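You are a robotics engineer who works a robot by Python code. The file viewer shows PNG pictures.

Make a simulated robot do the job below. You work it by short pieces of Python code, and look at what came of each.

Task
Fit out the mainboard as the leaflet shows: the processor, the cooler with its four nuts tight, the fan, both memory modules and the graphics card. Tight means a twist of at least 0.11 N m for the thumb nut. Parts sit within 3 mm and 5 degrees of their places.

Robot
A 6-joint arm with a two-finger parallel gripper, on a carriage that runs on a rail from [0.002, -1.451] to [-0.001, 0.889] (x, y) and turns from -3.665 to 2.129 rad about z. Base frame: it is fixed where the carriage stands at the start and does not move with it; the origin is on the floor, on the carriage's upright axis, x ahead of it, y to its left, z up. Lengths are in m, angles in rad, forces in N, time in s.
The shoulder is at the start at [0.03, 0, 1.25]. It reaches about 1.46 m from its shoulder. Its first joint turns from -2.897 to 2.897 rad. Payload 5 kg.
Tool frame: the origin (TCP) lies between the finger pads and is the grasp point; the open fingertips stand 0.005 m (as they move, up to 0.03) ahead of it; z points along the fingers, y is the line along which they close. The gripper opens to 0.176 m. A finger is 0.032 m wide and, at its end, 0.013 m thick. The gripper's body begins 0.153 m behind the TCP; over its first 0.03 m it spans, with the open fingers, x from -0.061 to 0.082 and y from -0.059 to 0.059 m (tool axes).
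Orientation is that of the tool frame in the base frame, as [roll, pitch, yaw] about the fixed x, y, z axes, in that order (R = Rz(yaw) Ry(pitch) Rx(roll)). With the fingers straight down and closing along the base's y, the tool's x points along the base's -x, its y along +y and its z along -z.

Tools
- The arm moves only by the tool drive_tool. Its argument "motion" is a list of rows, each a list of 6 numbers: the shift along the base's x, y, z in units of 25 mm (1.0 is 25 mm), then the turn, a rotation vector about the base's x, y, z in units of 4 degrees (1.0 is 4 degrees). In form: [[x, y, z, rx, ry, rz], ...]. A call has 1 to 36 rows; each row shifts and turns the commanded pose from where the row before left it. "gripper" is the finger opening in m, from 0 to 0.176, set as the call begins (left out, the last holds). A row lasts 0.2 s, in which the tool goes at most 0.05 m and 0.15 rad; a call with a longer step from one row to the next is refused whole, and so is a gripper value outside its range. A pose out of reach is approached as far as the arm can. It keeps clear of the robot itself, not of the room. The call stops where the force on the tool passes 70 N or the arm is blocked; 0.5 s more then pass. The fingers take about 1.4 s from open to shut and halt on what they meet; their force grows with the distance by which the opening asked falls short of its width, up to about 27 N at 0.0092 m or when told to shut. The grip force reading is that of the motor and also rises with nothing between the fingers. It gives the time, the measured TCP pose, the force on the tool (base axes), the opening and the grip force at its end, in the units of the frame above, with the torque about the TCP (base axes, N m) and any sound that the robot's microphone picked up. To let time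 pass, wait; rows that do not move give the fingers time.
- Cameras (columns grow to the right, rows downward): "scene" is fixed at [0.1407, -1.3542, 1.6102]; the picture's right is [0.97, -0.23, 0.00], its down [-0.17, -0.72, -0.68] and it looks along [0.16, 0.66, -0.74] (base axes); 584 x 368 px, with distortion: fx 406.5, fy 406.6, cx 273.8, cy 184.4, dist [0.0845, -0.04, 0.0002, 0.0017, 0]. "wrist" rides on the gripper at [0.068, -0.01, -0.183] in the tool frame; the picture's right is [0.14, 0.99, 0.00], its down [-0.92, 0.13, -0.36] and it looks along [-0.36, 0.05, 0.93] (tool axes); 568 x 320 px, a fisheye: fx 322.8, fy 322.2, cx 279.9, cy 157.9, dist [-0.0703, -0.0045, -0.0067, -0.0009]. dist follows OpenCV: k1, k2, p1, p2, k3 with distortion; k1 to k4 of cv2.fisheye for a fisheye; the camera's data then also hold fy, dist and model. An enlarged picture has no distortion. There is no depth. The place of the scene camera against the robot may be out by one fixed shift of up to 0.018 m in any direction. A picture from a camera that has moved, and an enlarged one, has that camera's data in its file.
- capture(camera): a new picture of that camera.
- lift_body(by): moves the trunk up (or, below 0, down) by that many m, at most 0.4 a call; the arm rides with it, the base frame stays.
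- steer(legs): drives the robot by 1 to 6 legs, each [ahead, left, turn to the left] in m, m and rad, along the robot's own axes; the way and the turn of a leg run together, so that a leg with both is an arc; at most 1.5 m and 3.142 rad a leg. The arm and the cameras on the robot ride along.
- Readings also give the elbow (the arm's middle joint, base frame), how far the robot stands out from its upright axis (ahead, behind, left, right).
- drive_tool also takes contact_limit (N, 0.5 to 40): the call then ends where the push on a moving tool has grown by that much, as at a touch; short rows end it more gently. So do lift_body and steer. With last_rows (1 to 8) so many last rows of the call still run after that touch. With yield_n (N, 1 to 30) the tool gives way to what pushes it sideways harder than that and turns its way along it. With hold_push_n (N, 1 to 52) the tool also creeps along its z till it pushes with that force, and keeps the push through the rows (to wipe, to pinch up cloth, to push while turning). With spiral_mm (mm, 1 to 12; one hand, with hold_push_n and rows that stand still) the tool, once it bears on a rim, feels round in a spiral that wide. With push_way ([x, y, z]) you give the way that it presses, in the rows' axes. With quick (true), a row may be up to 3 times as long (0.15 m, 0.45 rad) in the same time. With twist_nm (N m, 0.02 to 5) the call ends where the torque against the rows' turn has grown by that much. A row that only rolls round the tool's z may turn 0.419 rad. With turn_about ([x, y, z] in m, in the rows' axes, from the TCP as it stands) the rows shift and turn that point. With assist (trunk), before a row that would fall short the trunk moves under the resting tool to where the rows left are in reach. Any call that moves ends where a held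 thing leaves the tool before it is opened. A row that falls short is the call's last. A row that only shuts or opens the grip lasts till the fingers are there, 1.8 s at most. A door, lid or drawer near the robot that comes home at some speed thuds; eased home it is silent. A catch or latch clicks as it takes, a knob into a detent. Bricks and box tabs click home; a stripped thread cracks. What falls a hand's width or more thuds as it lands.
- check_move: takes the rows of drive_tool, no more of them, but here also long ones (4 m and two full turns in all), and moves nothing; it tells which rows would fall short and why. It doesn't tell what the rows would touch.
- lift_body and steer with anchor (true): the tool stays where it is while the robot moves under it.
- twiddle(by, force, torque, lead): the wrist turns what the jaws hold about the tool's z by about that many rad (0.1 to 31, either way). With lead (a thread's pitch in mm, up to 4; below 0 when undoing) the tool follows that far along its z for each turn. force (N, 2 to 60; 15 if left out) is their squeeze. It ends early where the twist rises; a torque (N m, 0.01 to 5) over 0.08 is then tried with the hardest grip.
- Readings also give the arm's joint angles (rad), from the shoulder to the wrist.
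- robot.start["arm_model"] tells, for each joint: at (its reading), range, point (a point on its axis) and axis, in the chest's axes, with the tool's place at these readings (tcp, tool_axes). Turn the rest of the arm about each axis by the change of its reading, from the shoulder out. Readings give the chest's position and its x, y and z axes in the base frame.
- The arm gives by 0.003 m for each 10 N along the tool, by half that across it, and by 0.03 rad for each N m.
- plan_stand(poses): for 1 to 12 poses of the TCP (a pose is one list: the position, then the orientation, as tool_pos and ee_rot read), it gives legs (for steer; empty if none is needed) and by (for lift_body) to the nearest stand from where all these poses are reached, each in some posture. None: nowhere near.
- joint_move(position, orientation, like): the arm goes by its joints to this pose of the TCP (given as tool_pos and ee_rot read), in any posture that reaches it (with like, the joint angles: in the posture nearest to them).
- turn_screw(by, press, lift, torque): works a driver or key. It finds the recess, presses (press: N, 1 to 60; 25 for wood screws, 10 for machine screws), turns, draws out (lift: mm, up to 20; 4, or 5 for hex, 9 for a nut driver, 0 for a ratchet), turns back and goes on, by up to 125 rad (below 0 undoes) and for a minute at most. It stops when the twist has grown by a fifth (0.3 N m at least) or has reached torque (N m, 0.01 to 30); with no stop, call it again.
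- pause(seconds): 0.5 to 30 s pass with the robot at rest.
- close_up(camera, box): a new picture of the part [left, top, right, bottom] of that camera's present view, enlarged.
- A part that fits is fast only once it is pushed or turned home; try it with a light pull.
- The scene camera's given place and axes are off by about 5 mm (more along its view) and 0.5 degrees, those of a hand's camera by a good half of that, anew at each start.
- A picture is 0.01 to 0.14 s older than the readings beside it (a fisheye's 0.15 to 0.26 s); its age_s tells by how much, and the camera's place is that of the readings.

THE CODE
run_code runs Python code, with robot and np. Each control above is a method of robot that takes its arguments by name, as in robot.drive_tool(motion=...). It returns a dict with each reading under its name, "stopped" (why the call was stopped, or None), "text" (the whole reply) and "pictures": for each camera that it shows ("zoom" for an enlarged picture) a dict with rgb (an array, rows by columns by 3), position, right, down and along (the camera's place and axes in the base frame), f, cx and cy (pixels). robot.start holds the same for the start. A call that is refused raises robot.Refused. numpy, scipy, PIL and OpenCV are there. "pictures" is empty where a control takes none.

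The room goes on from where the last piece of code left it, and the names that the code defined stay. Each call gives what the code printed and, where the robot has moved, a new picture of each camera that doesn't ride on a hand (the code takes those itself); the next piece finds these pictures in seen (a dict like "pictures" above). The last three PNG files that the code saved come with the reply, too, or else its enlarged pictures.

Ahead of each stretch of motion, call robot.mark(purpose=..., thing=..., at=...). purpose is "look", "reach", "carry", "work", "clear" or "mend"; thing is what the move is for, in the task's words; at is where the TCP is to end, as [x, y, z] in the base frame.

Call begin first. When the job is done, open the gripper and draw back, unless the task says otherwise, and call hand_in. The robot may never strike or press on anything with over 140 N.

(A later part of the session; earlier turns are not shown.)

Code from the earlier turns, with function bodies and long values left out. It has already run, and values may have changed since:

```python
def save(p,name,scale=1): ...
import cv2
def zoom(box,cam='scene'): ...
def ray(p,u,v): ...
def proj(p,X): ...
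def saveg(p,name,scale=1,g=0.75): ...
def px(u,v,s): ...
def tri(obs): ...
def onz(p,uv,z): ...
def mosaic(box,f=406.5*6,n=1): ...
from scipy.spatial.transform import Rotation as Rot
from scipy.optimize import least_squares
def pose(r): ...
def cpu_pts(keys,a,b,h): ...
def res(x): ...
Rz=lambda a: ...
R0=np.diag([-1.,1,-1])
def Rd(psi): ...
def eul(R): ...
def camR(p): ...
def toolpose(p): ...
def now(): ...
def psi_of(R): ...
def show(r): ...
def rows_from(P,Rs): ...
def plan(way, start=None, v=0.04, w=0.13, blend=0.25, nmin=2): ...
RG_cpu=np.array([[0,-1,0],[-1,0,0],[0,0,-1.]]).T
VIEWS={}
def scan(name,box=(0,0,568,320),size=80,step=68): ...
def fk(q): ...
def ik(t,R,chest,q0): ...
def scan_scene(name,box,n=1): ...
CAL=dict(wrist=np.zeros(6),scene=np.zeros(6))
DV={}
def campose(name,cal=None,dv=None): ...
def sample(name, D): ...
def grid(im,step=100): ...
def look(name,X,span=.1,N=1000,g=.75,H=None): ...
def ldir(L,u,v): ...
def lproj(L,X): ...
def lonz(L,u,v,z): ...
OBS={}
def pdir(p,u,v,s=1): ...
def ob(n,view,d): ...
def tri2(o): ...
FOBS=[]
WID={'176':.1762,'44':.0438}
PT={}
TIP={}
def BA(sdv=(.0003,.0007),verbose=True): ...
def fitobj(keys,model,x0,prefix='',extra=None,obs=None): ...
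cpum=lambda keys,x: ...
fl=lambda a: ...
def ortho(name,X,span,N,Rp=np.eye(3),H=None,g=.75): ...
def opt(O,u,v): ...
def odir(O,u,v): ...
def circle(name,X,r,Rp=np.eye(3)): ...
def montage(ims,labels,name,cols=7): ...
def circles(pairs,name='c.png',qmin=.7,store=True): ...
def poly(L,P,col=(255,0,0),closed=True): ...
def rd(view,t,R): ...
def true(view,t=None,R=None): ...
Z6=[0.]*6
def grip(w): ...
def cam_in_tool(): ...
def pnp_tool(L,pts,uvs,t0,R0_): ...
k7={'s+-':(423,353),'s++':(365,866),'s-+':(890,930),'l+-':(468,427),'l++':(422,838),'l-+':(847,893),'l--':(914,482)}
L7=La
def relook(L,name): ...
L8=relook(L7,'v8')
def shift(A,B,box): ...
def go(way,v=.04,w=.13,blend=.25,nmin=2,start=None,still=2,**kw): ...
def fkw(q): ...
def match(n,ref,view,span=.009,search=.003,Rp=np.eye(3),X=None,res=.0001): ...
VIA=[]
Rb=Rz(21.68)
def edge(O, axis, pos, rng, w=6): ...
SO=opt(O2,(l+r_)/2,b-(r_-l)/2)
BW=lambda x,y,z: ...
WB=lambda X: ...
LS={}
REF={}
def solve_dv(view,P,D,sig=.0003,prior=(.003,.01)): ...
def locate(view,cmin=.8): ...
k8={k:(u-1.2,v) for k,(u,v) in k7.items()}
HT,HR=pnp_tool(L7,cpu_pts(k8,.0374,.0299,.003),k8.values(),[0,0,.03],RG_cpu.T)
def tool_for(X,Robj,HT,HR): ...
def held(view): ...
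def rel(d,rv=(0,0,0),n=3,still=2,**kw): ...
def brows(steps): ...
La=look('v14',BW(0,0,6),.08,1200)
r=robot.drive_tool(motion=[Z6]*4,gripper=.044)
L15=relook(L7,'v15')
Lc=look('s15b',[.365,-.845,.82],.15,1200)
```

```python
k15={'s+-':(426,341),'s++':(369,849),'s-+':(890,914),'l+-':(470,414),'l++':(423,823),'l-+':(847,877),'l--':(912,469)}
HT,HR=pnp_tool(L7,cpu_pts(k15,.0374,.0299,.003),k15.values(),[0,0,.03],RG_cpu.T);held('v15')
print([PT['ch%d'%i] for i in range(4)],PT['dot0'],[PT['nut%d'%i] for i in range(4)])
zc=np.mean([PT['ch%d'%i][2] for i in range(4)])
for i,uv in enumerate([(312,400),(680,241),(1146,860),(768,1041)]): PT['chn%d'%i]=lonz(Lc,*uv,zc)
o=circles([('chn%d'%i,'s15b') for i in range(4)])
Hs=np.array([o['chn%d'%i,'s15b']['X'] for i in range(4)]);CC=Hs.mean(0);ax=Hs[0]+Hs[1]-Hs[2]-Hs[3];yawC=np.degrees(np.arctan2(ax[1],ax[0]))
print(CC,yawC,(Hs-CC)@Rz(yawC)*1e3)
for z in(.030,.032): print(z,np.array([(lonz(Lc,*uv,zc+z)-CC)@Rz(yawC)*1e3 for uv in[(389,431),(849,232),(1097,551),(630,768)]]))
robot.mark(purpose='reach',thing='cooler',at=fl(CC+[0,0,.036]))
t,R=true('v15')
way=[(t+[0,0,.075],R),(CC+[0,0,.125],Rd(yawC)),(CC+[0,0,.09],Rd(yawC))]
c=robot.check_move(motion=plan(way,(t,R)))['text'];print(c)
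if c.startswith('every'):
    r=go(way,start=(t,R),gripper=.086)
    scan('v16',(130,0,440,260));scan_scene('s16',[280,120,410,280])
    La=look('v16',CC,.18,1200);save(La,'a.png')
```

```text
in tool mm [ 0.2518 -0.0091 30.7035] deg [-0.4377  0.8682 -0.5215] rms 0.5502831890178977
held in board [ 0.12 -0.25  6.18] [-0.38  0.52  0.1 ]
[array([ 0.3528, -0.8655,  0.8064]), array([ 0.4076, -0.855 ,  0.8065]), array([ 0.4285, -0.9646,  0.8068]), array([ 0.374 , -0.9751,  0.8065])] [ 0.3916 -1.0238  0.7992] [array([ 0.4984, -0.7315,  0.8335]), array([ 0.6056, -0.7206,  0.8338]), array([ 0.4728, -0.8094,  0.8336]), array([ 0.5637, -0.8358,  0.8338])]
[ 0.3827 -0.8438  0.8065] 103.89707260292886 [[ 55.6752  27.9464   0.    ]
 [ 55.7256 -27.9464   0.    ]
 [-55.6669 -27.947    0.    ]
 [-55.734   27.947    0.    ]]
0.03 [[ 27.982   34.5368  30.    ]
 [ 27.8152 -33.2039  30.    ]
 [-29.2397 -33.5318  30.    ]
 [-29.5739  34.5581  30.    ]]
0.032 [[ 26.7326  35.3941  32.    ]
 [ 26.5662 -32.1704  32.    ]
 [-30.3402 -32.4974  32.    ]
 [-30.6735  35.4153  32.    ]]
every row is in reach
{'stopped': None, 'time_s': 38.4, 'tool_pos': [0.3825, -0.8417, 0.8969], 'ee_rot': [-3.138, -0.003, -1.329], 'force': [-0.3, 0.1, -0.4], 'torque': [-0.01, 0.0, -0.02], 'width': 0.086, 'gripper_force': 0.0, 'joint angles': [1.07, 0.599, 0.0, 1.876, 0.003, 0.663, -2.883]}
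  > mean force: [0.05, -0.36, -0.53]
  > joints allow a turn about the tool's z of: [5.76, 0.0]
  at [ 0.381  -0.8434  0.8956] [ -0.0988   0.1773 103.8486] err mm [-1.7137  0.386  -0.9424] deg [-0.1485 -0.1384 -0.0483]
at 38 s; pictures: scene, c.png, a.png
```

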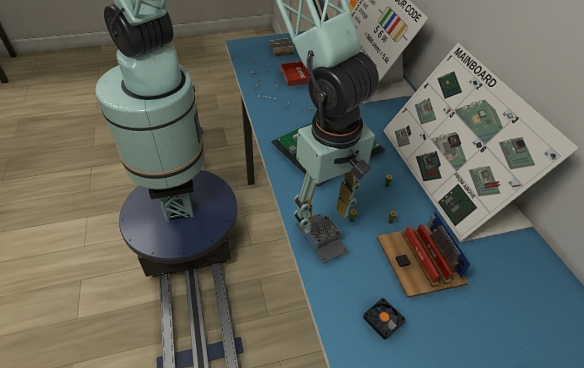

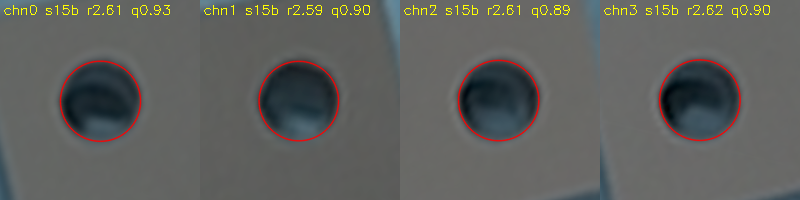

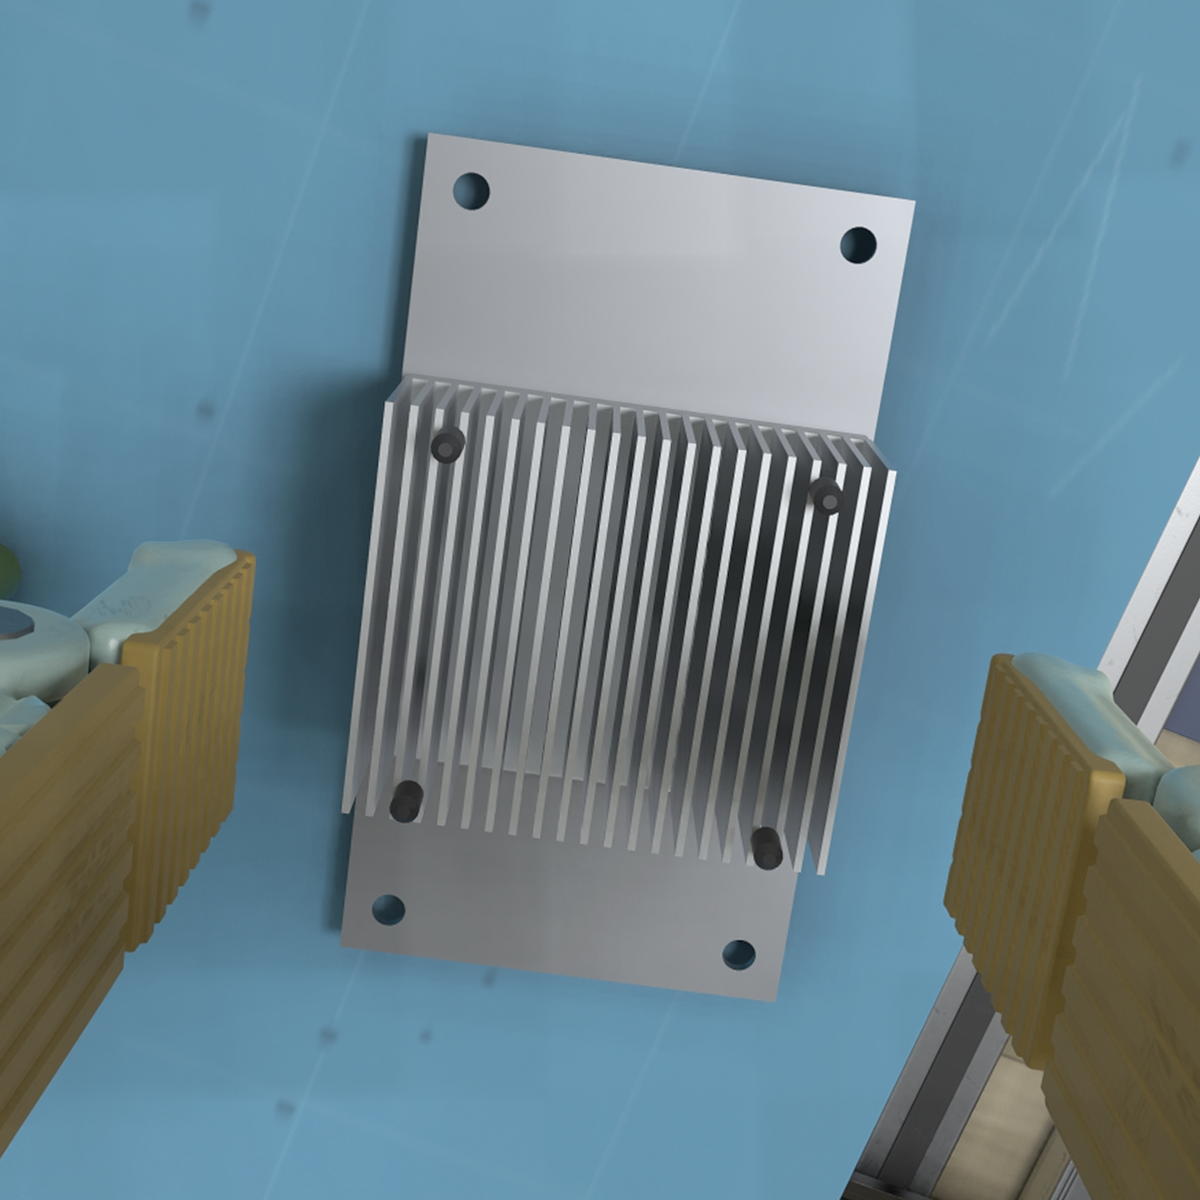

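```python
Ls15=look('s15',BW(0,0,8),.09,1000)
for k,uv in {'l--':(478,660),'l+-':(732,537),'l++':(523,346)}.items():
    X,e=tri2({'v15':ldir(L7,*k15[k]),'s15':ldir(Ls15,*uv)});print(k,WB(X),e)
for i in range(4): PT['chn%d'%i]=Hs[i]
def locate_c(view,names,iters=2,qmin=.7):
    DV.setdefault(view,np.zeros(6))
    for it in range(iters):
        o=circles([(n,view) for n in names],store=False);ok=[n for n in names if o[n,view]['q']>qmin]
        e=solve_dv(view,[PT[n] for n in ok],[o[n,view]['d'] for n in ok],prior=(.001,.003))
    t,R=true(view);print(view,len(ok),'rms %.2f'%e,'dv',(DV[view][:3]*1e3).round(2),np.degrees(DV[view][3:]).round(2),t,psi_of(R));return t,R
solve_dv('v16',Hs,[ldir(La,*uv) for uv in[(738,955),(388,910),(471,191),(858,245)]],prior=(.001,.003))
t,R=locate_c('v16',['chn%d'%i for i in range(4)])
for a,b in[((823,875),(389,431)),((341,812),(849,232)),((385,402),(1097,551)),((896,472),(630,768)),((445,450),(1024,528)),((829,501),(680,685)),((768,858),(469,394)),((404,809),(810,246))]:
    X,e=tri2({'v16':ldir(La,*a),'s15b':ldir(Lc,*b)});print((X-CC)@Rz(yawC)*1e3,e)
r=go([(CC+[0,0,.036],Rd(yawC))],start=(t,R),v=.02,still=0)
r=robot.drive_tool(motion=[Z6]*3,gripper=.055);show(r)
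saveg(robot.capture(camera='wrist')['pictures']['wrist'],'b.png',2)
```

```text
l-- [-14.941  -14.7639   7.5421] [0.0021 0.0071]
l+- [ 15.2531 -14.4591   6.6988] [0.0461 0.1536]
l++ [15.1882 15.041   8.0569] [0.0594 0.198 ]
v16 4 rms 0.51 dv [1.27 1.37 0.9 ] [ 0.1  -0.01 -0.05] [ 0.3823 -0.842   0.8965] [ -0.1336   0.0809 103.8004]
[29.1736 33.9118 28.4644] [0.063  0.2101]
[ 29.1738 -33.8558  28.4848] [0.122  0.4068]
[-28.5583 -33.8504  29.0795] [0.0705 0.2351]
[-28.485   34.0556  28.5251] [0.0888 0.2961]
[-24.3084 -24.945   34.5438] [0.0815 0.2717]
[-24.5372  25.0579  34.8836] [0.065  0.2166]
[25.2533 25.0148 34.9555] [0.0207 0.0689]
[ 24.8402 -24.6916  35.5976] [0.0338 0.1127]
{'stopped': None, 'time_s': 39.8, 'tool_pos': [0.383, -0.842, 0.8408], 'ee_rot': [-3.139, -0.001, -1.329], 'force': [0.1, -0.4, 0.8], 'torque': [-0.05, -0.03, -0.01], 'width': 0.086, 'gripper_force': 0.0, 'joint angles': [1.07, 0.667, 0.0, 1.897, 0.003, 0.576, -2.883]}
  > joints allow a turn about the tool's z of: [5.76, 0.0]
  at [ 0.3837 -0.8437  0.8415] [ -0.1363   0.215  103.8304] err mm [ 0.9518  0.1055 -0.9931] deg [-0.1761 -0.1839 -0.0664]
{'stopped': None, 'time_s': 40.9, 'tool_pos': [0.3829, -0.8422, 0.8409], 'ee_rot': [3.14, 0.0, -1.328], 'force': [0.9, -0.7, -0.3], 'torque': [-0.02, 0.0, 0.01], 'width': 0.0679, 'gripper_force': 26.3, 'joint angles': [1.068, 0.667, 0.0, 1.895, -0.003, 0.579, -2.876]}
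  > mean force: [0.25, -0.38, 0.0]
  > joints allow a turn about the tool's z of: [5.76, 0.0]
at 41 s; pictures: scene, c.png, b.png
```

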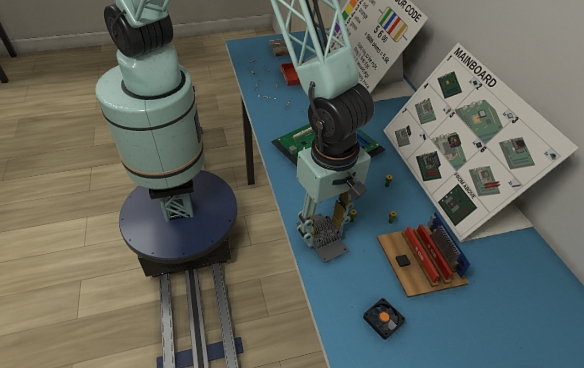

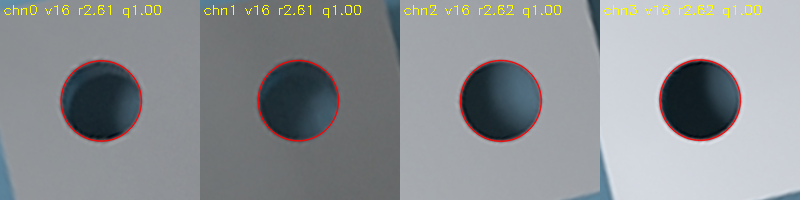

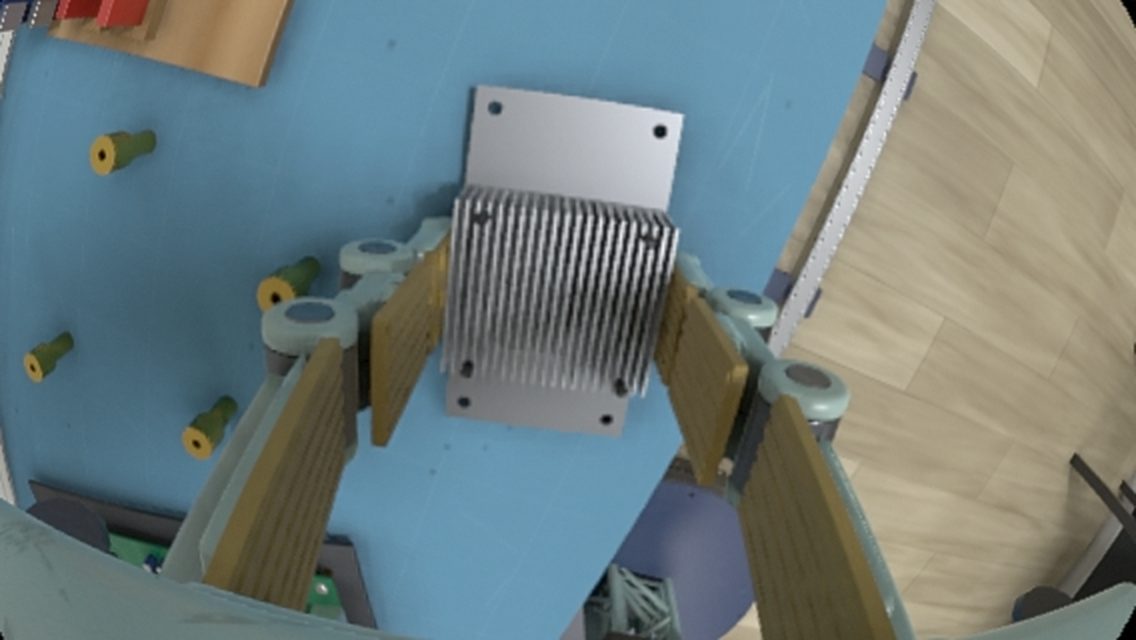

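```python
robot.mark(purpose='carry',thing='cooler',at=fl(BW(0,0,50)))
t,R=np.array([.3831,-.8428,.8412]),Rd(103.85)
yb=21.68
way=[(t+[0,0,.085],R),(BW(0,0,110),Rd(yb)),(BW(0,0,72),Rd(yb))]
r=go(way,start=(t,R))
scan('v17',(70,0,500,260));scan_scene('s17',[275,105,390,190])
locate('v17')
La=look('v17',BW(-10,0,30),.2,1400);save(La,'a.png')
save(look('s17',BW(0,0,25),.17,1200),'b.png')
```

```text
{'stopped': None, 'time_s': 44.6, 'tool_pos': [0.4823, -0.5742, 0.8936], 'ee_rot': [3.14, -0.004, -2.762], 'force': [-0.3, 0.0, -2.5], 'torque': [-0.01, 0.0, 0.0], 'width': 0.0679, 'gripper_force': 26.8, 'joint angles': [0.693, 0.461, 0.0, 2.197, -0.005, 0.487, -1.065]}
  > mean force: [0.08, -0.11, -2.78]
  > joints allow a turn about the tool's z of: [4.014, -1.92]
  at [ 0.4824 -0.5741  0.8939] [ 0.1704  0.2708 21.7276] err mm [ 1.2334 -1.3029  0.8127] deg [0.0581 0.3146 0.0472]
v17 8 pts rms 0.48 dv [ 0.87 -2.8  -0.68] [ 0.27 -0.09 -0.1 ] tool in board [ 0.44 -4.59 72.13] [ 0.38  0.09 -0.05]
at 45 s; pictures: scene, a.png, b.png
```

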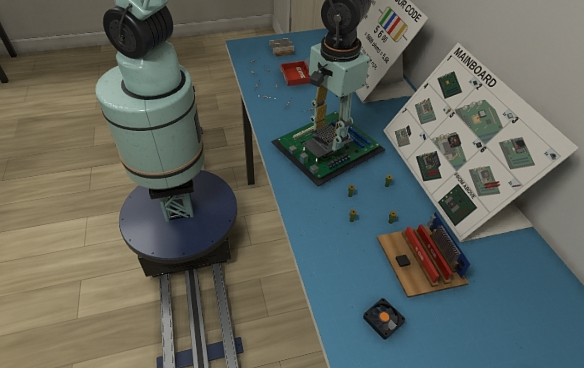

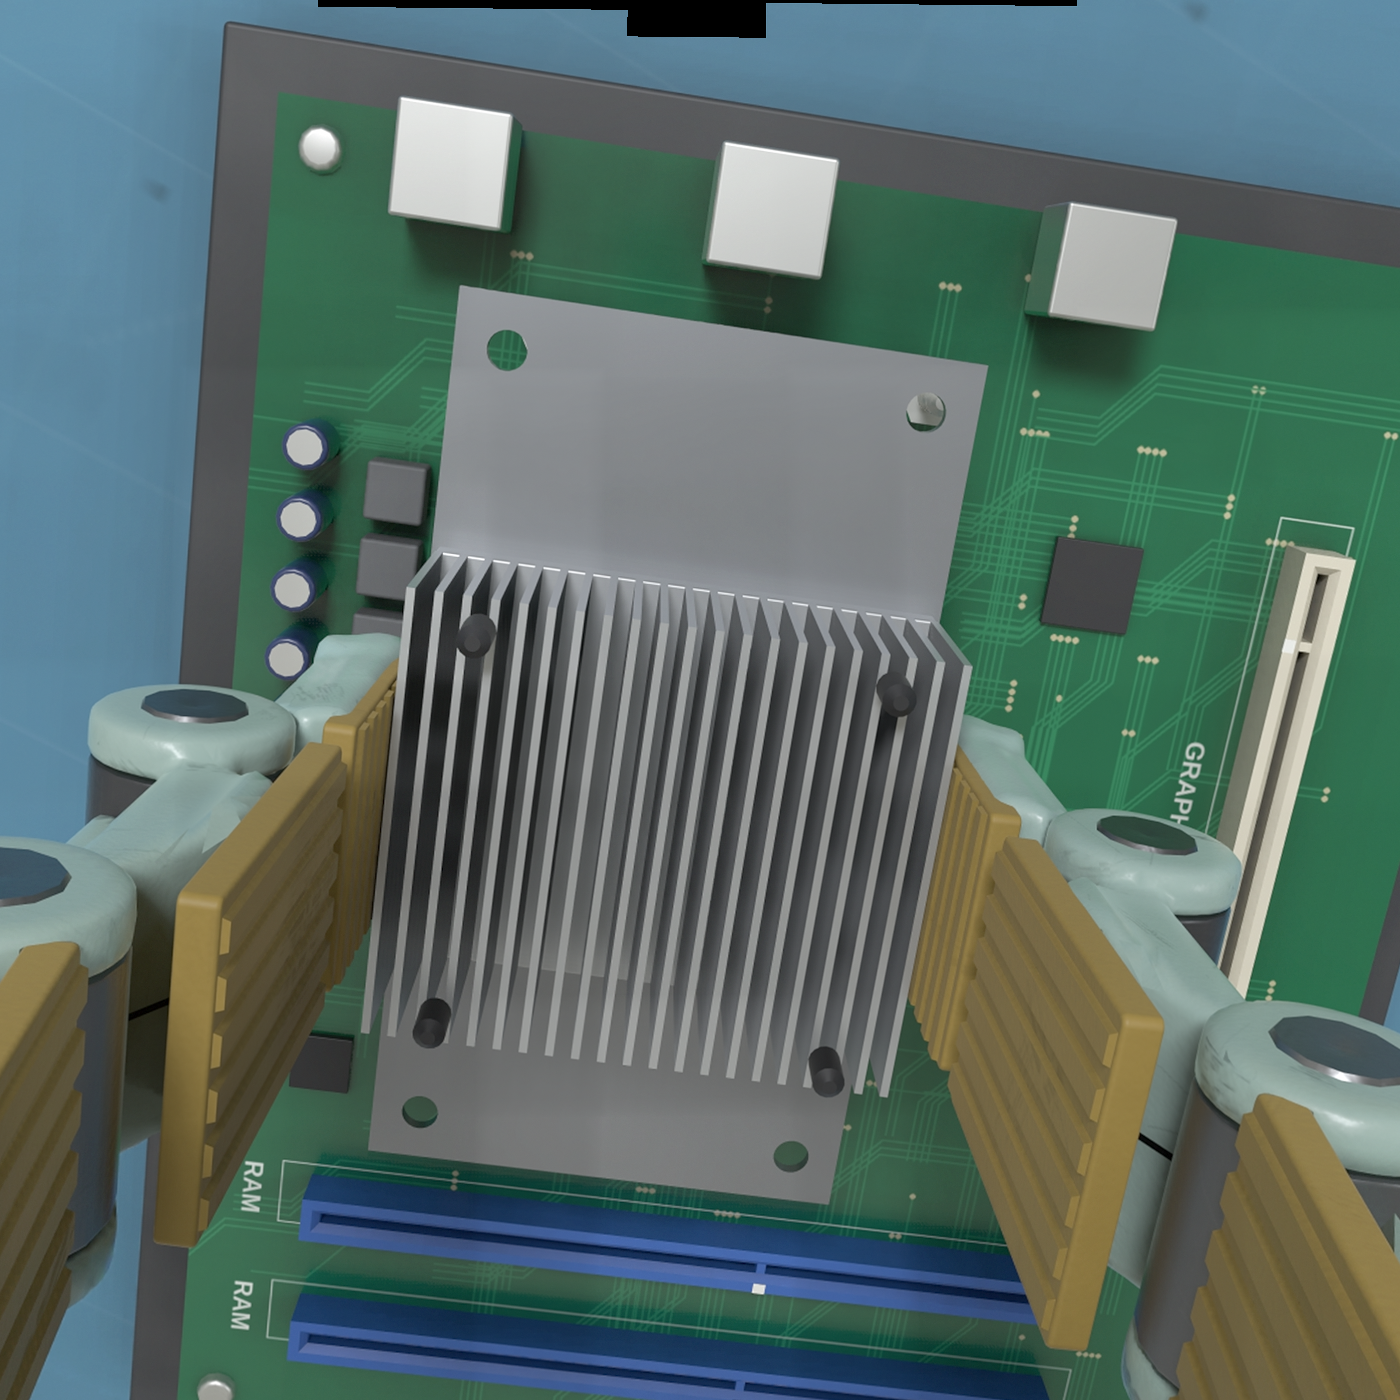

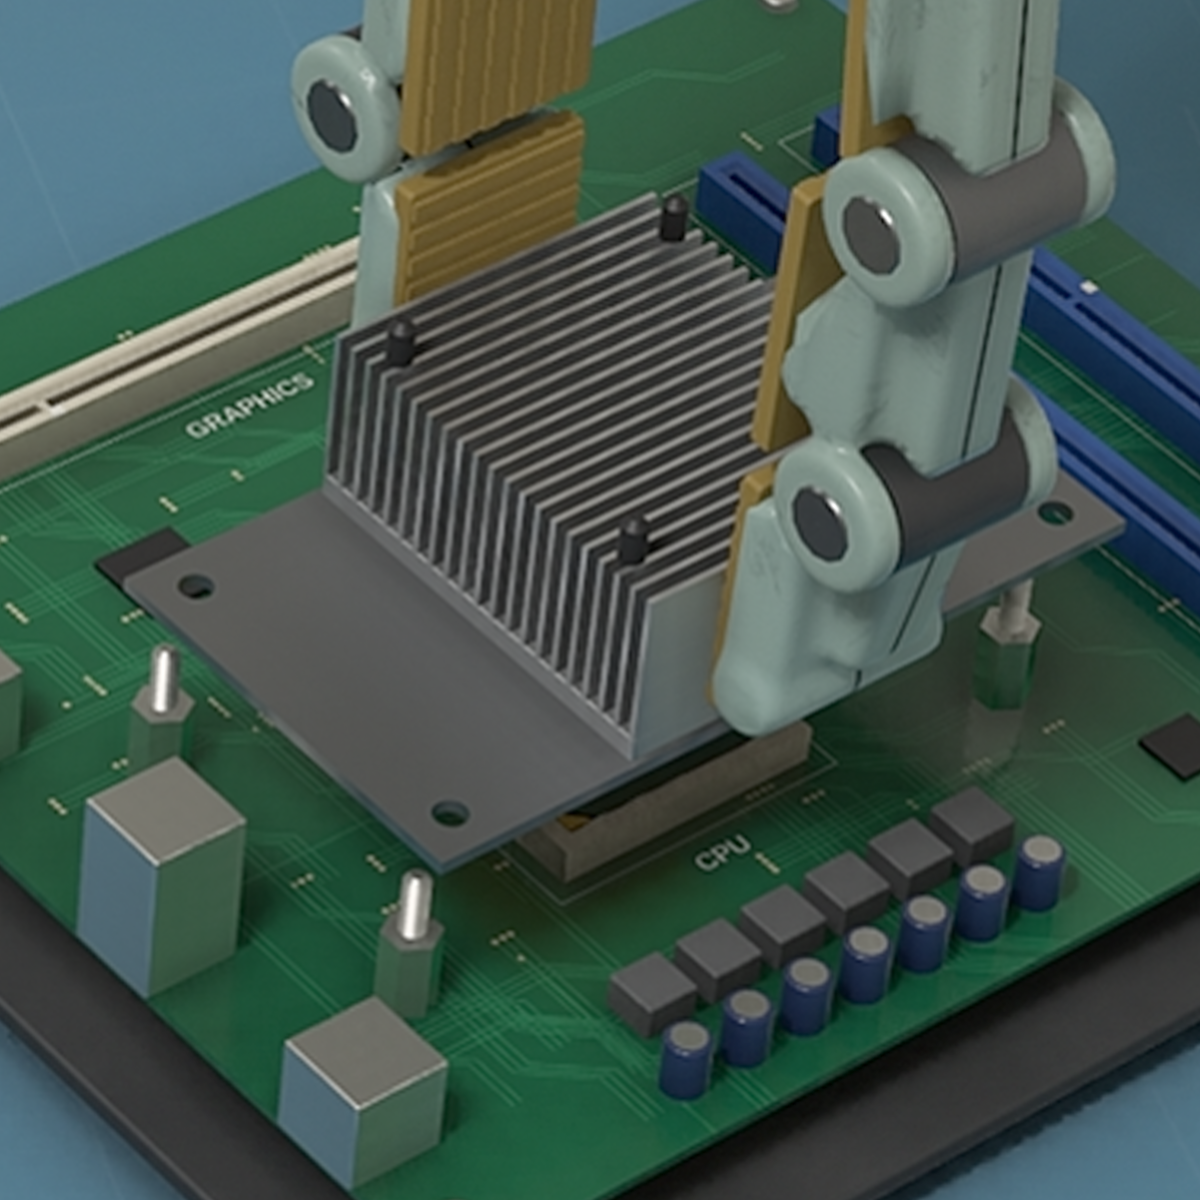

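```python
def onboard(view,d,z=.8211):
    t,R=campose(view);d=R@d;return t+d*(z-t[2])/d[2]
def addrefs(L,seeds,others=('v12','v1','s0')):
    view=L['name']
    for uv in seeds:
        n='_via%d'%len(VIA);OBS[n]={view:ldir(L,*uv)};PT[n]=lonz(L,*uv,.8211);VIA.append(n);Xs=[];ws=[]
        for v in others:
            d,c=match(n,view,v)
            if c>.82: Xs.append(onboard(v,d));ws.append({'v1':1,'s0':.7}.get(v,4));ob(n,v,d)
        if len(Xs)>1 and np.ptp(Xs,axis=0).max()<.0006: REF[n]=(view,np.average(Xs,0,ws));print(((REF[n][1]-PT[n])@Rb*1e3).round(2)[:2],end=' ')
    print()
addrefs(La,[(521,255),(950,287),(1035,433),(1151,451),(1259,390),(1229,506),(1064,638),(1148,660),(1011,695),(1128,733),(1194,765),(1325,795),(1271,990),(251,1186),(241,1304),(455,1180),(895,1236),(1088,1355),(1385,436),(1282,520)])
locate('v17')
def board_moved(view):
    out=[]
    for n,(ref,X) in REF.items():
        if 's0' in OBS[n]:
            d,c=match(n,'s0',view,X=X)
            if c>.85: out.append((onboard(view,d)-onboard('s0',OBS[n]['s0']))@Rb*1e3)
    print('board shift mm',len(out),np.median(out,0).round(2) if out else None,np.std(out,0).round(2) if out else None)
board_moved('s17')
CH=np.array([[-55.8,-28,0],[55.8,-28,0],[55.8,28,0],[-55.8,28,0]])*1e-3
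uvw=[(507,350),(419,1111),(791,1156),(925,412)]
HT,HR=pnp_tool(La,CH,uvw,[0,0,.034],R0.T);held('v17')
t,R=true('v17')
for i in range(4): PT['chh%d'%i]=t+R@(HT+HR@CH[i])
circles([('chh%d'%i,'v17') for i in range(4)]+[('chh%d'%i,'s17') for i in(0,1,3)],qmin=.6)
for i in(0,1,3): X,e=tri2(OBS['chh%d'%i]);print(WB(X),e)
```

```text
[-0.02 -0.08] [-0.1  -0.16] [-0.1  -0.15] [-0.04 -0.19] [-0.03 -0.14] [-0.07 -0.12] [-0.08 -0.19] [-0.05 -0.06] [-0.1  -0.12] [-0.04 -0.12] [0.06 0.03] [0.04 0.03] [-0.12 -0.01] [-0.22 -0.22] [-0.07 -0.18] 
v17 23 pts rms 0.52 dv [ 0.76 -2.8  -0.86] [ 0.25 -0.17 -0.09] tool in board [ 0.34 -4.55 71.96] [ 0.34  0.02 -0.04]
board shift mm 30 [-0.07 -0.12  0.  ] [0.09 0.08 0.  ]
in tool mm [-0.4618 -0.104  36.3087] deg [ 0.182  -0.4321 -0.0488] rms 0.15025997957359064
held in board [ 0.79 -4.44 35.65] [ 0.16 -0.42  0.01]
[-67.6213 -14.9848 244.0646] [0.]
[ 55.934  -32.2599  37.4716] [0.0918 0.306 ]
Traceback (most recent call last):
  File "code43", line 29, in <module>
    for i in(0,1,3): X,e=tri2(OBS['chh%d'%i]);print(WB(X),e)
                              ~~~^^^^^^^^^^^
KeyError: 'chh3'
at 45 s; pictures: c.png
```

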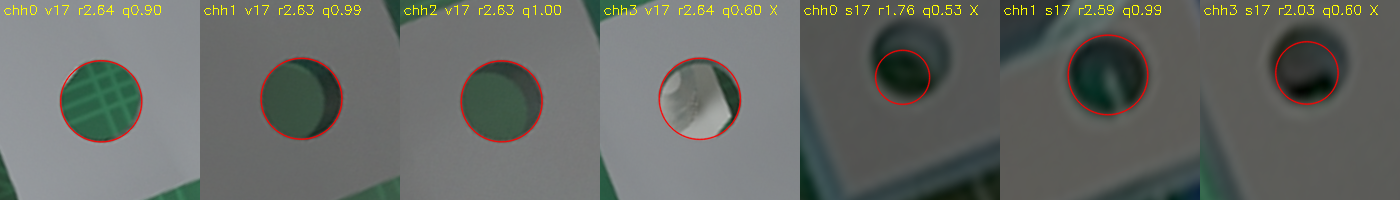

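```python
def locate(view,cmin=.8,store=True):
    DV.setdefault(view,np.zeros(6))
    for search in(.006,.0012):
        P=[];D=[];Nn=[]
        for n,(ref,X) in REF.items():
            d,c=match(n,ref,view,search=search,X=X)
            if c>cmin: P.append(X);D.append(d);Nn.append(n)
        e=solve_dv(view,P,D)
    if store:
        tc,Rc_=campose(view)
        for n,X,d in zip(Nn,P,D):
            if REF[n][0]!=view and np.linalg.norm(np.cross(X-tc,Rc_@d))<.0005: ob(n,view,d)
    t,R=true(view);print(view,len(P),'pts rms %.2f'%e,'dv',(DV[view][:3]*1e3).round(2),np.degrees(DV[view][3:]).round(2),'tool in board',WB(t).round(2),psi_of(Rb.T@R).round(2))
    return t,R
for v in('v13','v14','v17'): locate(v)
for i in range(4): PT['chh%d'%i]=lonz(La,*uvw[i],.8211+.0376)
circles([('chh%d'%i,'v17') for i in range(4)]+[('chh%d'%i,'s17') for i in(0,1,3)]+[('chn%d'%i,v) for i in range(4) for v in('v16','s15b','v11')],qmin=.55)
from scipy.sparse import lil_matrix
def BA2(freeK=True,sdv=(.001,.003),skip=()):
    O_={n:{v:d for v,d in o.items() if v not in skip} for n,o in OBS.items() if not n.startswith('cpu_')}
    names=[n for n in O_ if len({v if v[0]=='v' else 's' for v in O_[n]})>1]
    FO=[f for f in FOBS if f[1] not in skip]
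    vs=sorted({v for n in names for v in O_[n] if v[0]=='v'}|{f[1] for f in FO});ws=sorted({f[2] for f in FO})
    x0=np.r_[CAL['wrist'],CAL['scene'],np.zeros(6),np.concatenate([DV.get(v,np.zeros(6)) for v in vs]),[TIP.get(w,.02) for w in ws],np.concatenate([PT[n] if n not in REF else REF[n][1] for n in names])]
    byv={}
    for i,n in enumerate(names):
        for v,d in O_[n].items(): byv.setdefault(v,[]).append((i,d))
    byv={v:(np.array([i for i,_ in l]),np.array([d for _,d in l])) for v,l in byv.items()}
    iv=[i for i,n in enumerate(names) if n.startswith('_via')];inut=[i for i,n in enumerate(names) if n.startswith('nut')]
    def un(x):
        k=18+6*len(vs)
        return dict(wrist=x[:6],scene=x[6:12]),dict(v=x[12:15],s=x[15:18]),{v:x[18+6*i:24+6*i] for i,v in enumerate(vs)},dict(zip(ws,x[k:k+len(ws)])),x[k+len(ws):].reshape(-1,3)
    def K(D,k):
        D=np.atleast_2d(D);xy=D[:,:2]/D[:,2:];xy=xy*(1+k[0]+k[2]*(xy**2).sum(1,keepdims=True))*[1,1+k[1]];E=np.c_[xy,np.ones(len(D))];return E/np.linalg.norm(E,axis=1)[:,None]
    def f(x,parts=False):
        cal,kk,dv,tip,P=un(x);out=[];fo=[]
        for v,(idx,D) in byv.items():
            t,R=campose(v,cal,dv);E=(P[idx]-t)@R;E/=np.linalg.norm(E,axis=1)[:,None];out.append(((E-K(D,kk[v[0]]))/(.00015 if v[0]=='v' else .0001)).ravel())
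        for v,tv,w,sx,sy,d in FO:
            tt,RR=VIEWS[tv]['tool'];tt=tt+dv[tv][:3];RR=Rot.from_rotvec(dv[tv][3:]).as_matrix()@RR
            t,R=campose(v,cal,dv);E=(tt+RR@[sx*.016,sy*WID[w]/2,tip[w]]-t)@R;n=np.linalg.norm(E);fo.append((E/n-K(d,kk[v[0]])[0])*n/.0003)
        pri=[x[12:18]/(.01 if freeK else 1e-6),(P[iv,2]-P[iv,2].mean())/.00005,(P[inut,2]-P[inut,2].mean())/.0001,cal['wrist']/np.r_[[.003]*3,[.005]*3],cal['scene']/np.r_[[.012]*3,[.009]*3],[(tip['176']-.005)/.0005]]+[dv[v]/np.repeat(sdv,3)/(3 if v=='v0' else 1) for v in vs]
        if parts: return out,fo
        o=np.concatenate(out);o=o/(1+(o/2)**2)**.25
        return np.concatenate([o]+fo+pri)
    s=least_squares(f,x0,x_scale=.001,max_nfev=25);cal,kk,dv,tip,P=un(s.x);out,fo=f(s.x,True)
    print('cost',s.cost,'K',kk,'wrist',cal['wrist'][:3]*1e3,np.degrees(cal['wrist'][3:]),'scene',cal['scene'][:3]*1e3,np.degrees(cal['scene'][3:]),'tip',{k:round(float(v)*1e3,2) for k,v in tip.items()})
    for v,o in zip(byv,out): print(' ',v,len(o)//3,'rms %.2f'%np.sqrt((o**2).mean()*1.5),(dv[v][:3]*1e3).round(2) if v in dv else '',np.degrees(dv[v][3:]).round(3) if v in dv else '')
    Pn=dict(zip(names,P));print(' board z',P[iv,2].mean())
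    for pre in('ch','chn','chh','fh'):
        Q=[Pn[pre+str(i)] for i in range(4) if pre+str(i) in Pn];print(' ',pre,[round(float(np.linalg.norm(Q[i]-Q[i-1]))*1e3,2) for i in range(len(Q))],np.array(Q)[:,2])
    return cal,kk,dv,tip,Pn
ra=BA2(False);rb=BA2(True)
```

```text
v13 29 pts rms 0.45 dv [1.56 0.15 0.02] [ 0.09  0.12 -0.08] tool in board [ 0.13 -0.03 40.6 ] [ 0.11 -0.61 90.08]
v14 28 pts rms 0.46 dv [-0.11 -0.15  0.49] [0.05 0.05 0.  ] tool in board [ 0.15 -0.26 36.88] [ 0.07 -0.47 89.59]
v17 23 pts rms 0.52 dv [ 0.76 -2.8  -0.85] [ 0.25 -0.17 -0.09] tool in board [ 0.34 -4.55 71.96] [ 0.34  0.02 -0.04]
cost 71.01172303561567 K {'v': array([-0.,  0., -0.]), 's': array([ 0., -0., -0.])} wrist [1.0587 1.2635 2.3975] [-0.1231 -0.1481 -0.1129] scene [ -0.1749 -17.0294  -4.4357] [ 0.1632 -0.0135  0.004 ] tip {'176': 4.83, '36': 29.07, '44': 29.59}
  v1 53 rms 0.41 [ 0.44 -0.07 -0.89] [ 0.154  0.196 -0.091]
  s0 53 rms 0.55  
  v12 38 rms 0.75 [-0.28  0.48 -0.21] [-0.02  -0.07   0.021]
  v11 9 rms 0.18 [-0.55 -0.28 -0.06] [-0.042  0.08   0.081]
  v0 3 rms 0.11 [ 0.23 -1.4  -0.03] [ 0.012 -0.054 -0.046]
  v2 5 rms 0.18 [-0.47  0.47  0.49] [-0.065  0.177  0.287]
  s3 2 rms 0.57  
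  v3 2 rms 0.20 [-0.29  0.35  0.64] [-0.06   0.012 -0.064]
  s4 1 rms 0.20  
  s2 1 rms 0.07  
  v13 29 rms 0.20 [ 0.74  0.33 -0.14] [ 0.092  0.092 -0.063]
  v14 28 rms 0.21 [-0.93  0.03  0.34] [0.047 0.023 0.02 ]
  v17 27 rms 0.31 [ 0.35 -2.41 -0.79] [ 0.106 -0.009 -0.086]
  s15b 4 rms 0.33  
  v16 4 rms 0.20 [0.98 1.35 0.65] [ 0.161  0.031 -0.022]
  s17 3 rms 1.56  
 board z 0.821147269152428
  ch [111.65, 55.87, 111.73, 55.61] [0.8063 0.8063 0.8064 0.8062]
  chn [111.44, 55.74, 111.39, 55.89] [0.8064 0.8067 0.8064 0.8064]
  chh [55.61, 111.1, 124.23] [0.859  0.8585 0.859 ]
  fh [70.47, 49.85, 49.82] [0.8144 0.8143 0.8143]
cost 69.40617226607831 K {'v': array([-0.0007,  0.0001, -0.0004]), 's': array([ 0.0023, -0.0012, -0.0088])} wrist [1.0328 1.1668 2.2579] [-0.1445 -0.1304 -0.1232] scene [  0.0526 -16.5585  -5.865 ] [ 0.187  -0.0226  0.0256] tip {'176': 4.83, '36': 29.05, '44': 29.59}
  v1 53 rms 0.41 [ 0.41 -0.29 -0.87] [ 0.174  0.197 -0.076]
  s0 53 rms 0.53  
  v12 38 rms 0.76 [-0.17  0.57 -0.12] [-0.02  -0.057  0.025]
  v11 9 rms 0.21 [-0.59 -0.4  -0.17] [-0.014  0.079  0.079]
  v0 3 rms 0.15 [ 0.32 -1.37 -0.95] [-0.073 -0.137 -0.062]
  v2 5 rms 0.19 [-0.54  0.48  0.59] [-0.067  0.163  0.285]
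  s3 2 rms 0.54  
  v3 2 rms 0.22 [-0.31  0.37  0.77] [-0.076  0.014 -0.066]
  s4 1 rms 0.26  
  s2 1 rms 0.08  
  v13 29 rms 0.21 [ 0.79  0.38 -0.15] [ 0.1    0.095 -0.059]
  v14 28 rms 0.22 [-0.88  0.08  0.32] [0.054 0.025 0.024]
  v17 27 rms 0.31 [ 0.3  -2.31 -0.75] [ 0.073 -0.018 -0.087]
  s15b 4 rms 0.33  
  v16 4 rms 0.19 [0.98 1.37 0.53] [ 0.149  0.031 -0.029]
  s17 3 rms 1.43  
 board z 0.8209674558798324
  ch [111.52, 55.86, 111.58, 55.59] [0.8063 0.8064 0.8066 0.8063]
  chn [111.44, 55.72, 111.32, 55.86] [0.8063 0.8067 0.8064 0.8064]
  chh [55.68, 111.24, 124.39] [0.8588 0.8583 0.8588]
  fh [70.26, 49.64, 49.71] [0.8147 0.8147 0.8147]
at 45 s; pictures: c.png
```

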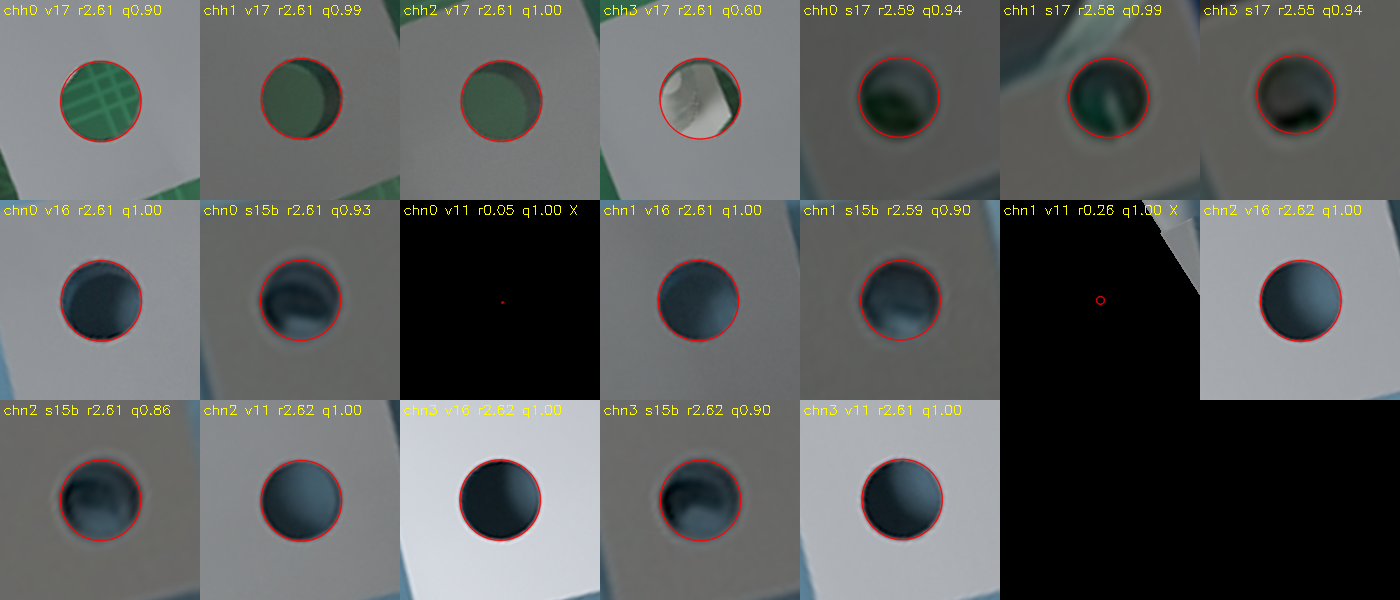

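```python
cal,kk,dv,tip,Pn=ra
ns=[n for n in REF if n in Pn];A_=np.array([WB(REF[n][1]) for n in ns])*1e-3;B_=np.array([Pn[n] for n in ns])
s=least_squares(lambda x:((1+x[4])*A_@Rz(x[3]).T+x[:3]-B_).ravel(),[*SO,21.68,0]);print(s.x,np.abs(s.fun).max())
SO=s.x[:3].copy();yb=float(s.x[3]);Rb=Rz(yb);ZB=SO[2]
CAL.update(cal);DV.update(dv);TIP.update(tip);PT.update(Pn)
REF={n:(REF[n][0],np.r_[Pn[n][:2],ZB]) for n in ns}
CH=np.array([[-55.65,-27.87,0],[55.65,-27.87,0],[55.65,27.87,0],[-55.65,27.87,0]])*1e-3
locate('v17')
HT,HR=pnp_tool(La,CH,uvw,[0,0,.034],R0.T);held('v17');L17=La
t,R=true('v17')
r=go([tool_for(BW(0,0,27.5),Rb,HT,HR)],start=(t,R),v=.006)
scan('v18',(70,0,500,260));scan_scene('s18',[275,105,390,190])
locate('v18');held('v18')
def thru(view,z,name='a.png'):
    ims=[]
    for i in(0,3,1,2):
        O=ortho(view,BW(CH[i,0]*1e3,CH[i,1]*1e3,z),.016,400,Rb);cv2.circle(O['rgb'],(200,200),50,(255,0,0),1);ims.append(O['rgb'])
    montage(ims,list('0312'),name)
thru('v18',27.5);save(look('s18',BW(0,0,25),.17,1200),'b.png')
```

```text
[ 0.4805 -0.5727  0.8211 21.7009  0.    ] 0.00024809416624987923
v17 23 pts rms 0.17 dv [ 0.32 -2.42 -0.82] [ 0.12 -0.03 -0.09] tool in board [ 0.64 -4.41 71.94] [ 0.27  0.2  -0.06]
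in tool mm [-0.1255 -0.233  35.2568] deg [ 0.123  -0.3002 -0.086 ] rms 0.20883740846840856
held in board [ 0.65 -4.48 36.68] [ 0.15 -0.1   0.02]
{'stopped': None, 'time_s': 45.9, 'tool_pos': [0.4784, -0.5683, 0.8841], 'ee_rot': [3.137, -0.006, -2.762], 'force': [-0.4, -0.4, -1.6], 'torque': [0.04, 0.01, -0.02], 'width': 0.0679, 'gripper_force': 26.6, 'joint angles': [0.688, 0.471, 0.0, 2.217, -0.005, 0.459, -1.061]}
  > mean force: [-0.1, 0.21, -2.19]
  > joints allow a turn about the tool's z of: [4.014, -1.92]
  at [ 0.4784 -0.5681  0.8827] [ 0.204   0.277  21.6808] err mm [-2.113   4.4383 -1.1927] deg [0.0841 0.0083 0.0652]
v18 20 pts rms 0.23 dv [ 0.99 -2.66  0.77] [ 0.03 -0.06  0.05] tool in board [-0.33  2.22 62.33] [0.21 0.21 0.03]
held in board [-0.33  2.12 27.07] [ 0.08 -0.09  0.11]
at 46 s; pictures: scene, a.png, b.png
```

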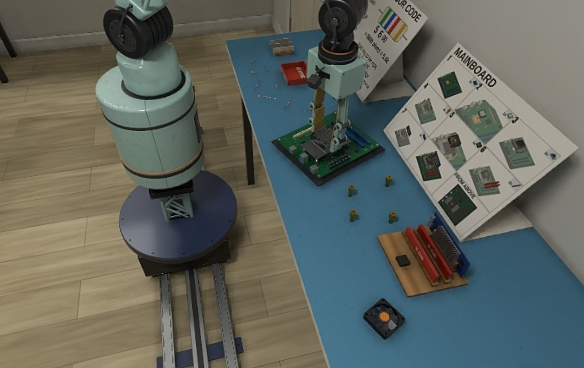

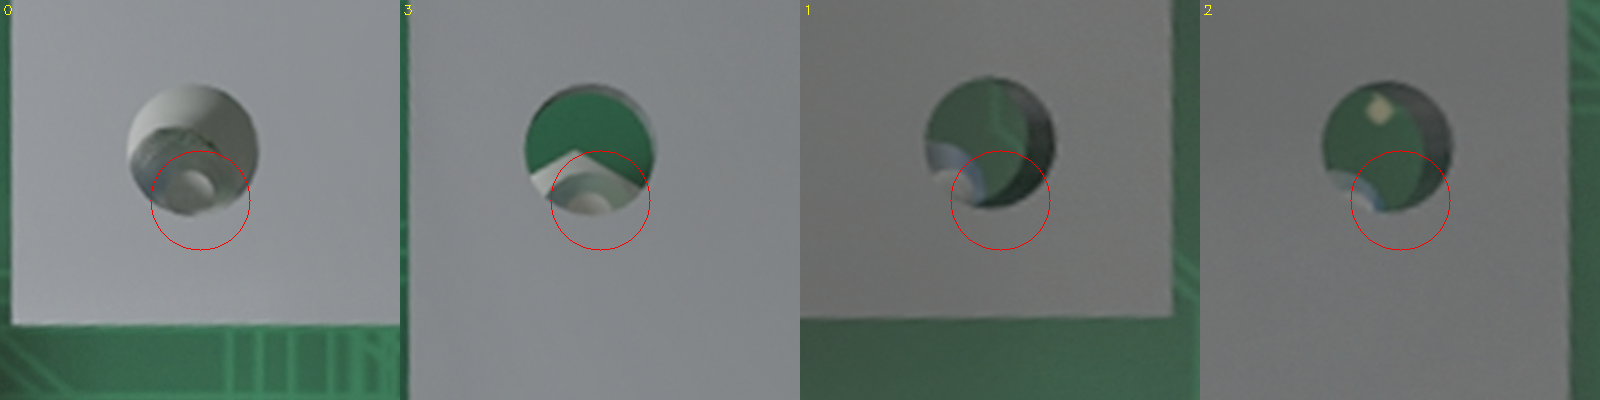

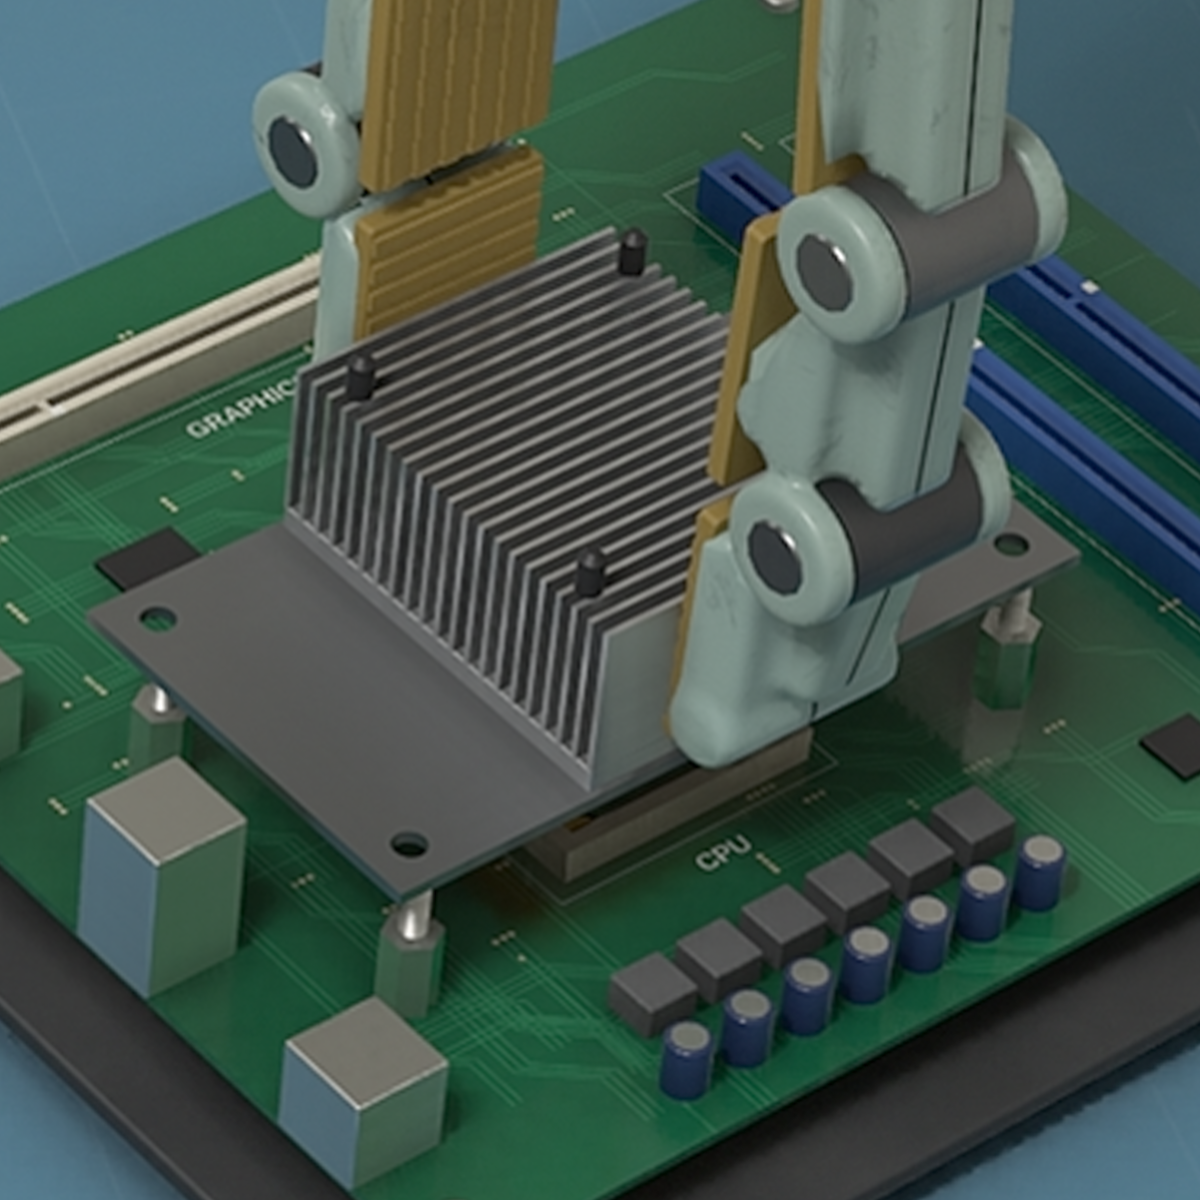

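```python
r=robot.drive_tool(motion=brows([(.1,-1.2,-.5),(.05,-.8,-.4)])+[Z6]*3);show(r)
scan('v19',(70,0,500,260))
locate('v19');held('v19');thru('v19',26.3)
```

```text
{'stopped': None, 'time_s': 47.0, 'tool_pos': [0.479, -0.5702, 0.8838], 'ee_rot': [3.137, -0.006, -2.762], 'force': [-1.0, -0.6, -1.9], 'torque': [0.02, 0.03, -0.01], 'width': 0.0679, 'gripper_force': 26.5, 'joint angles': [0.689, 0.473, 0.0, 2.211, -0.005, 0.461, -1.061]}
  > mean force: [-0.03, 0.12, -1.73]
  > joints allow a turn about the tool's z of: [4.014, -1.92]
v19 20 pts rms 0.18 dv [-0.7  -2.36  0.  ] [ 0.06 -0.01 -0.02] tool in board [ 0.1   0.26 62.39] [0.2  0.22 0.02]
held in board [ 0.09  0.15 27.14] [ 0.08 -0.08  0.11]
at 47 s; pictures: scene, a.png
```

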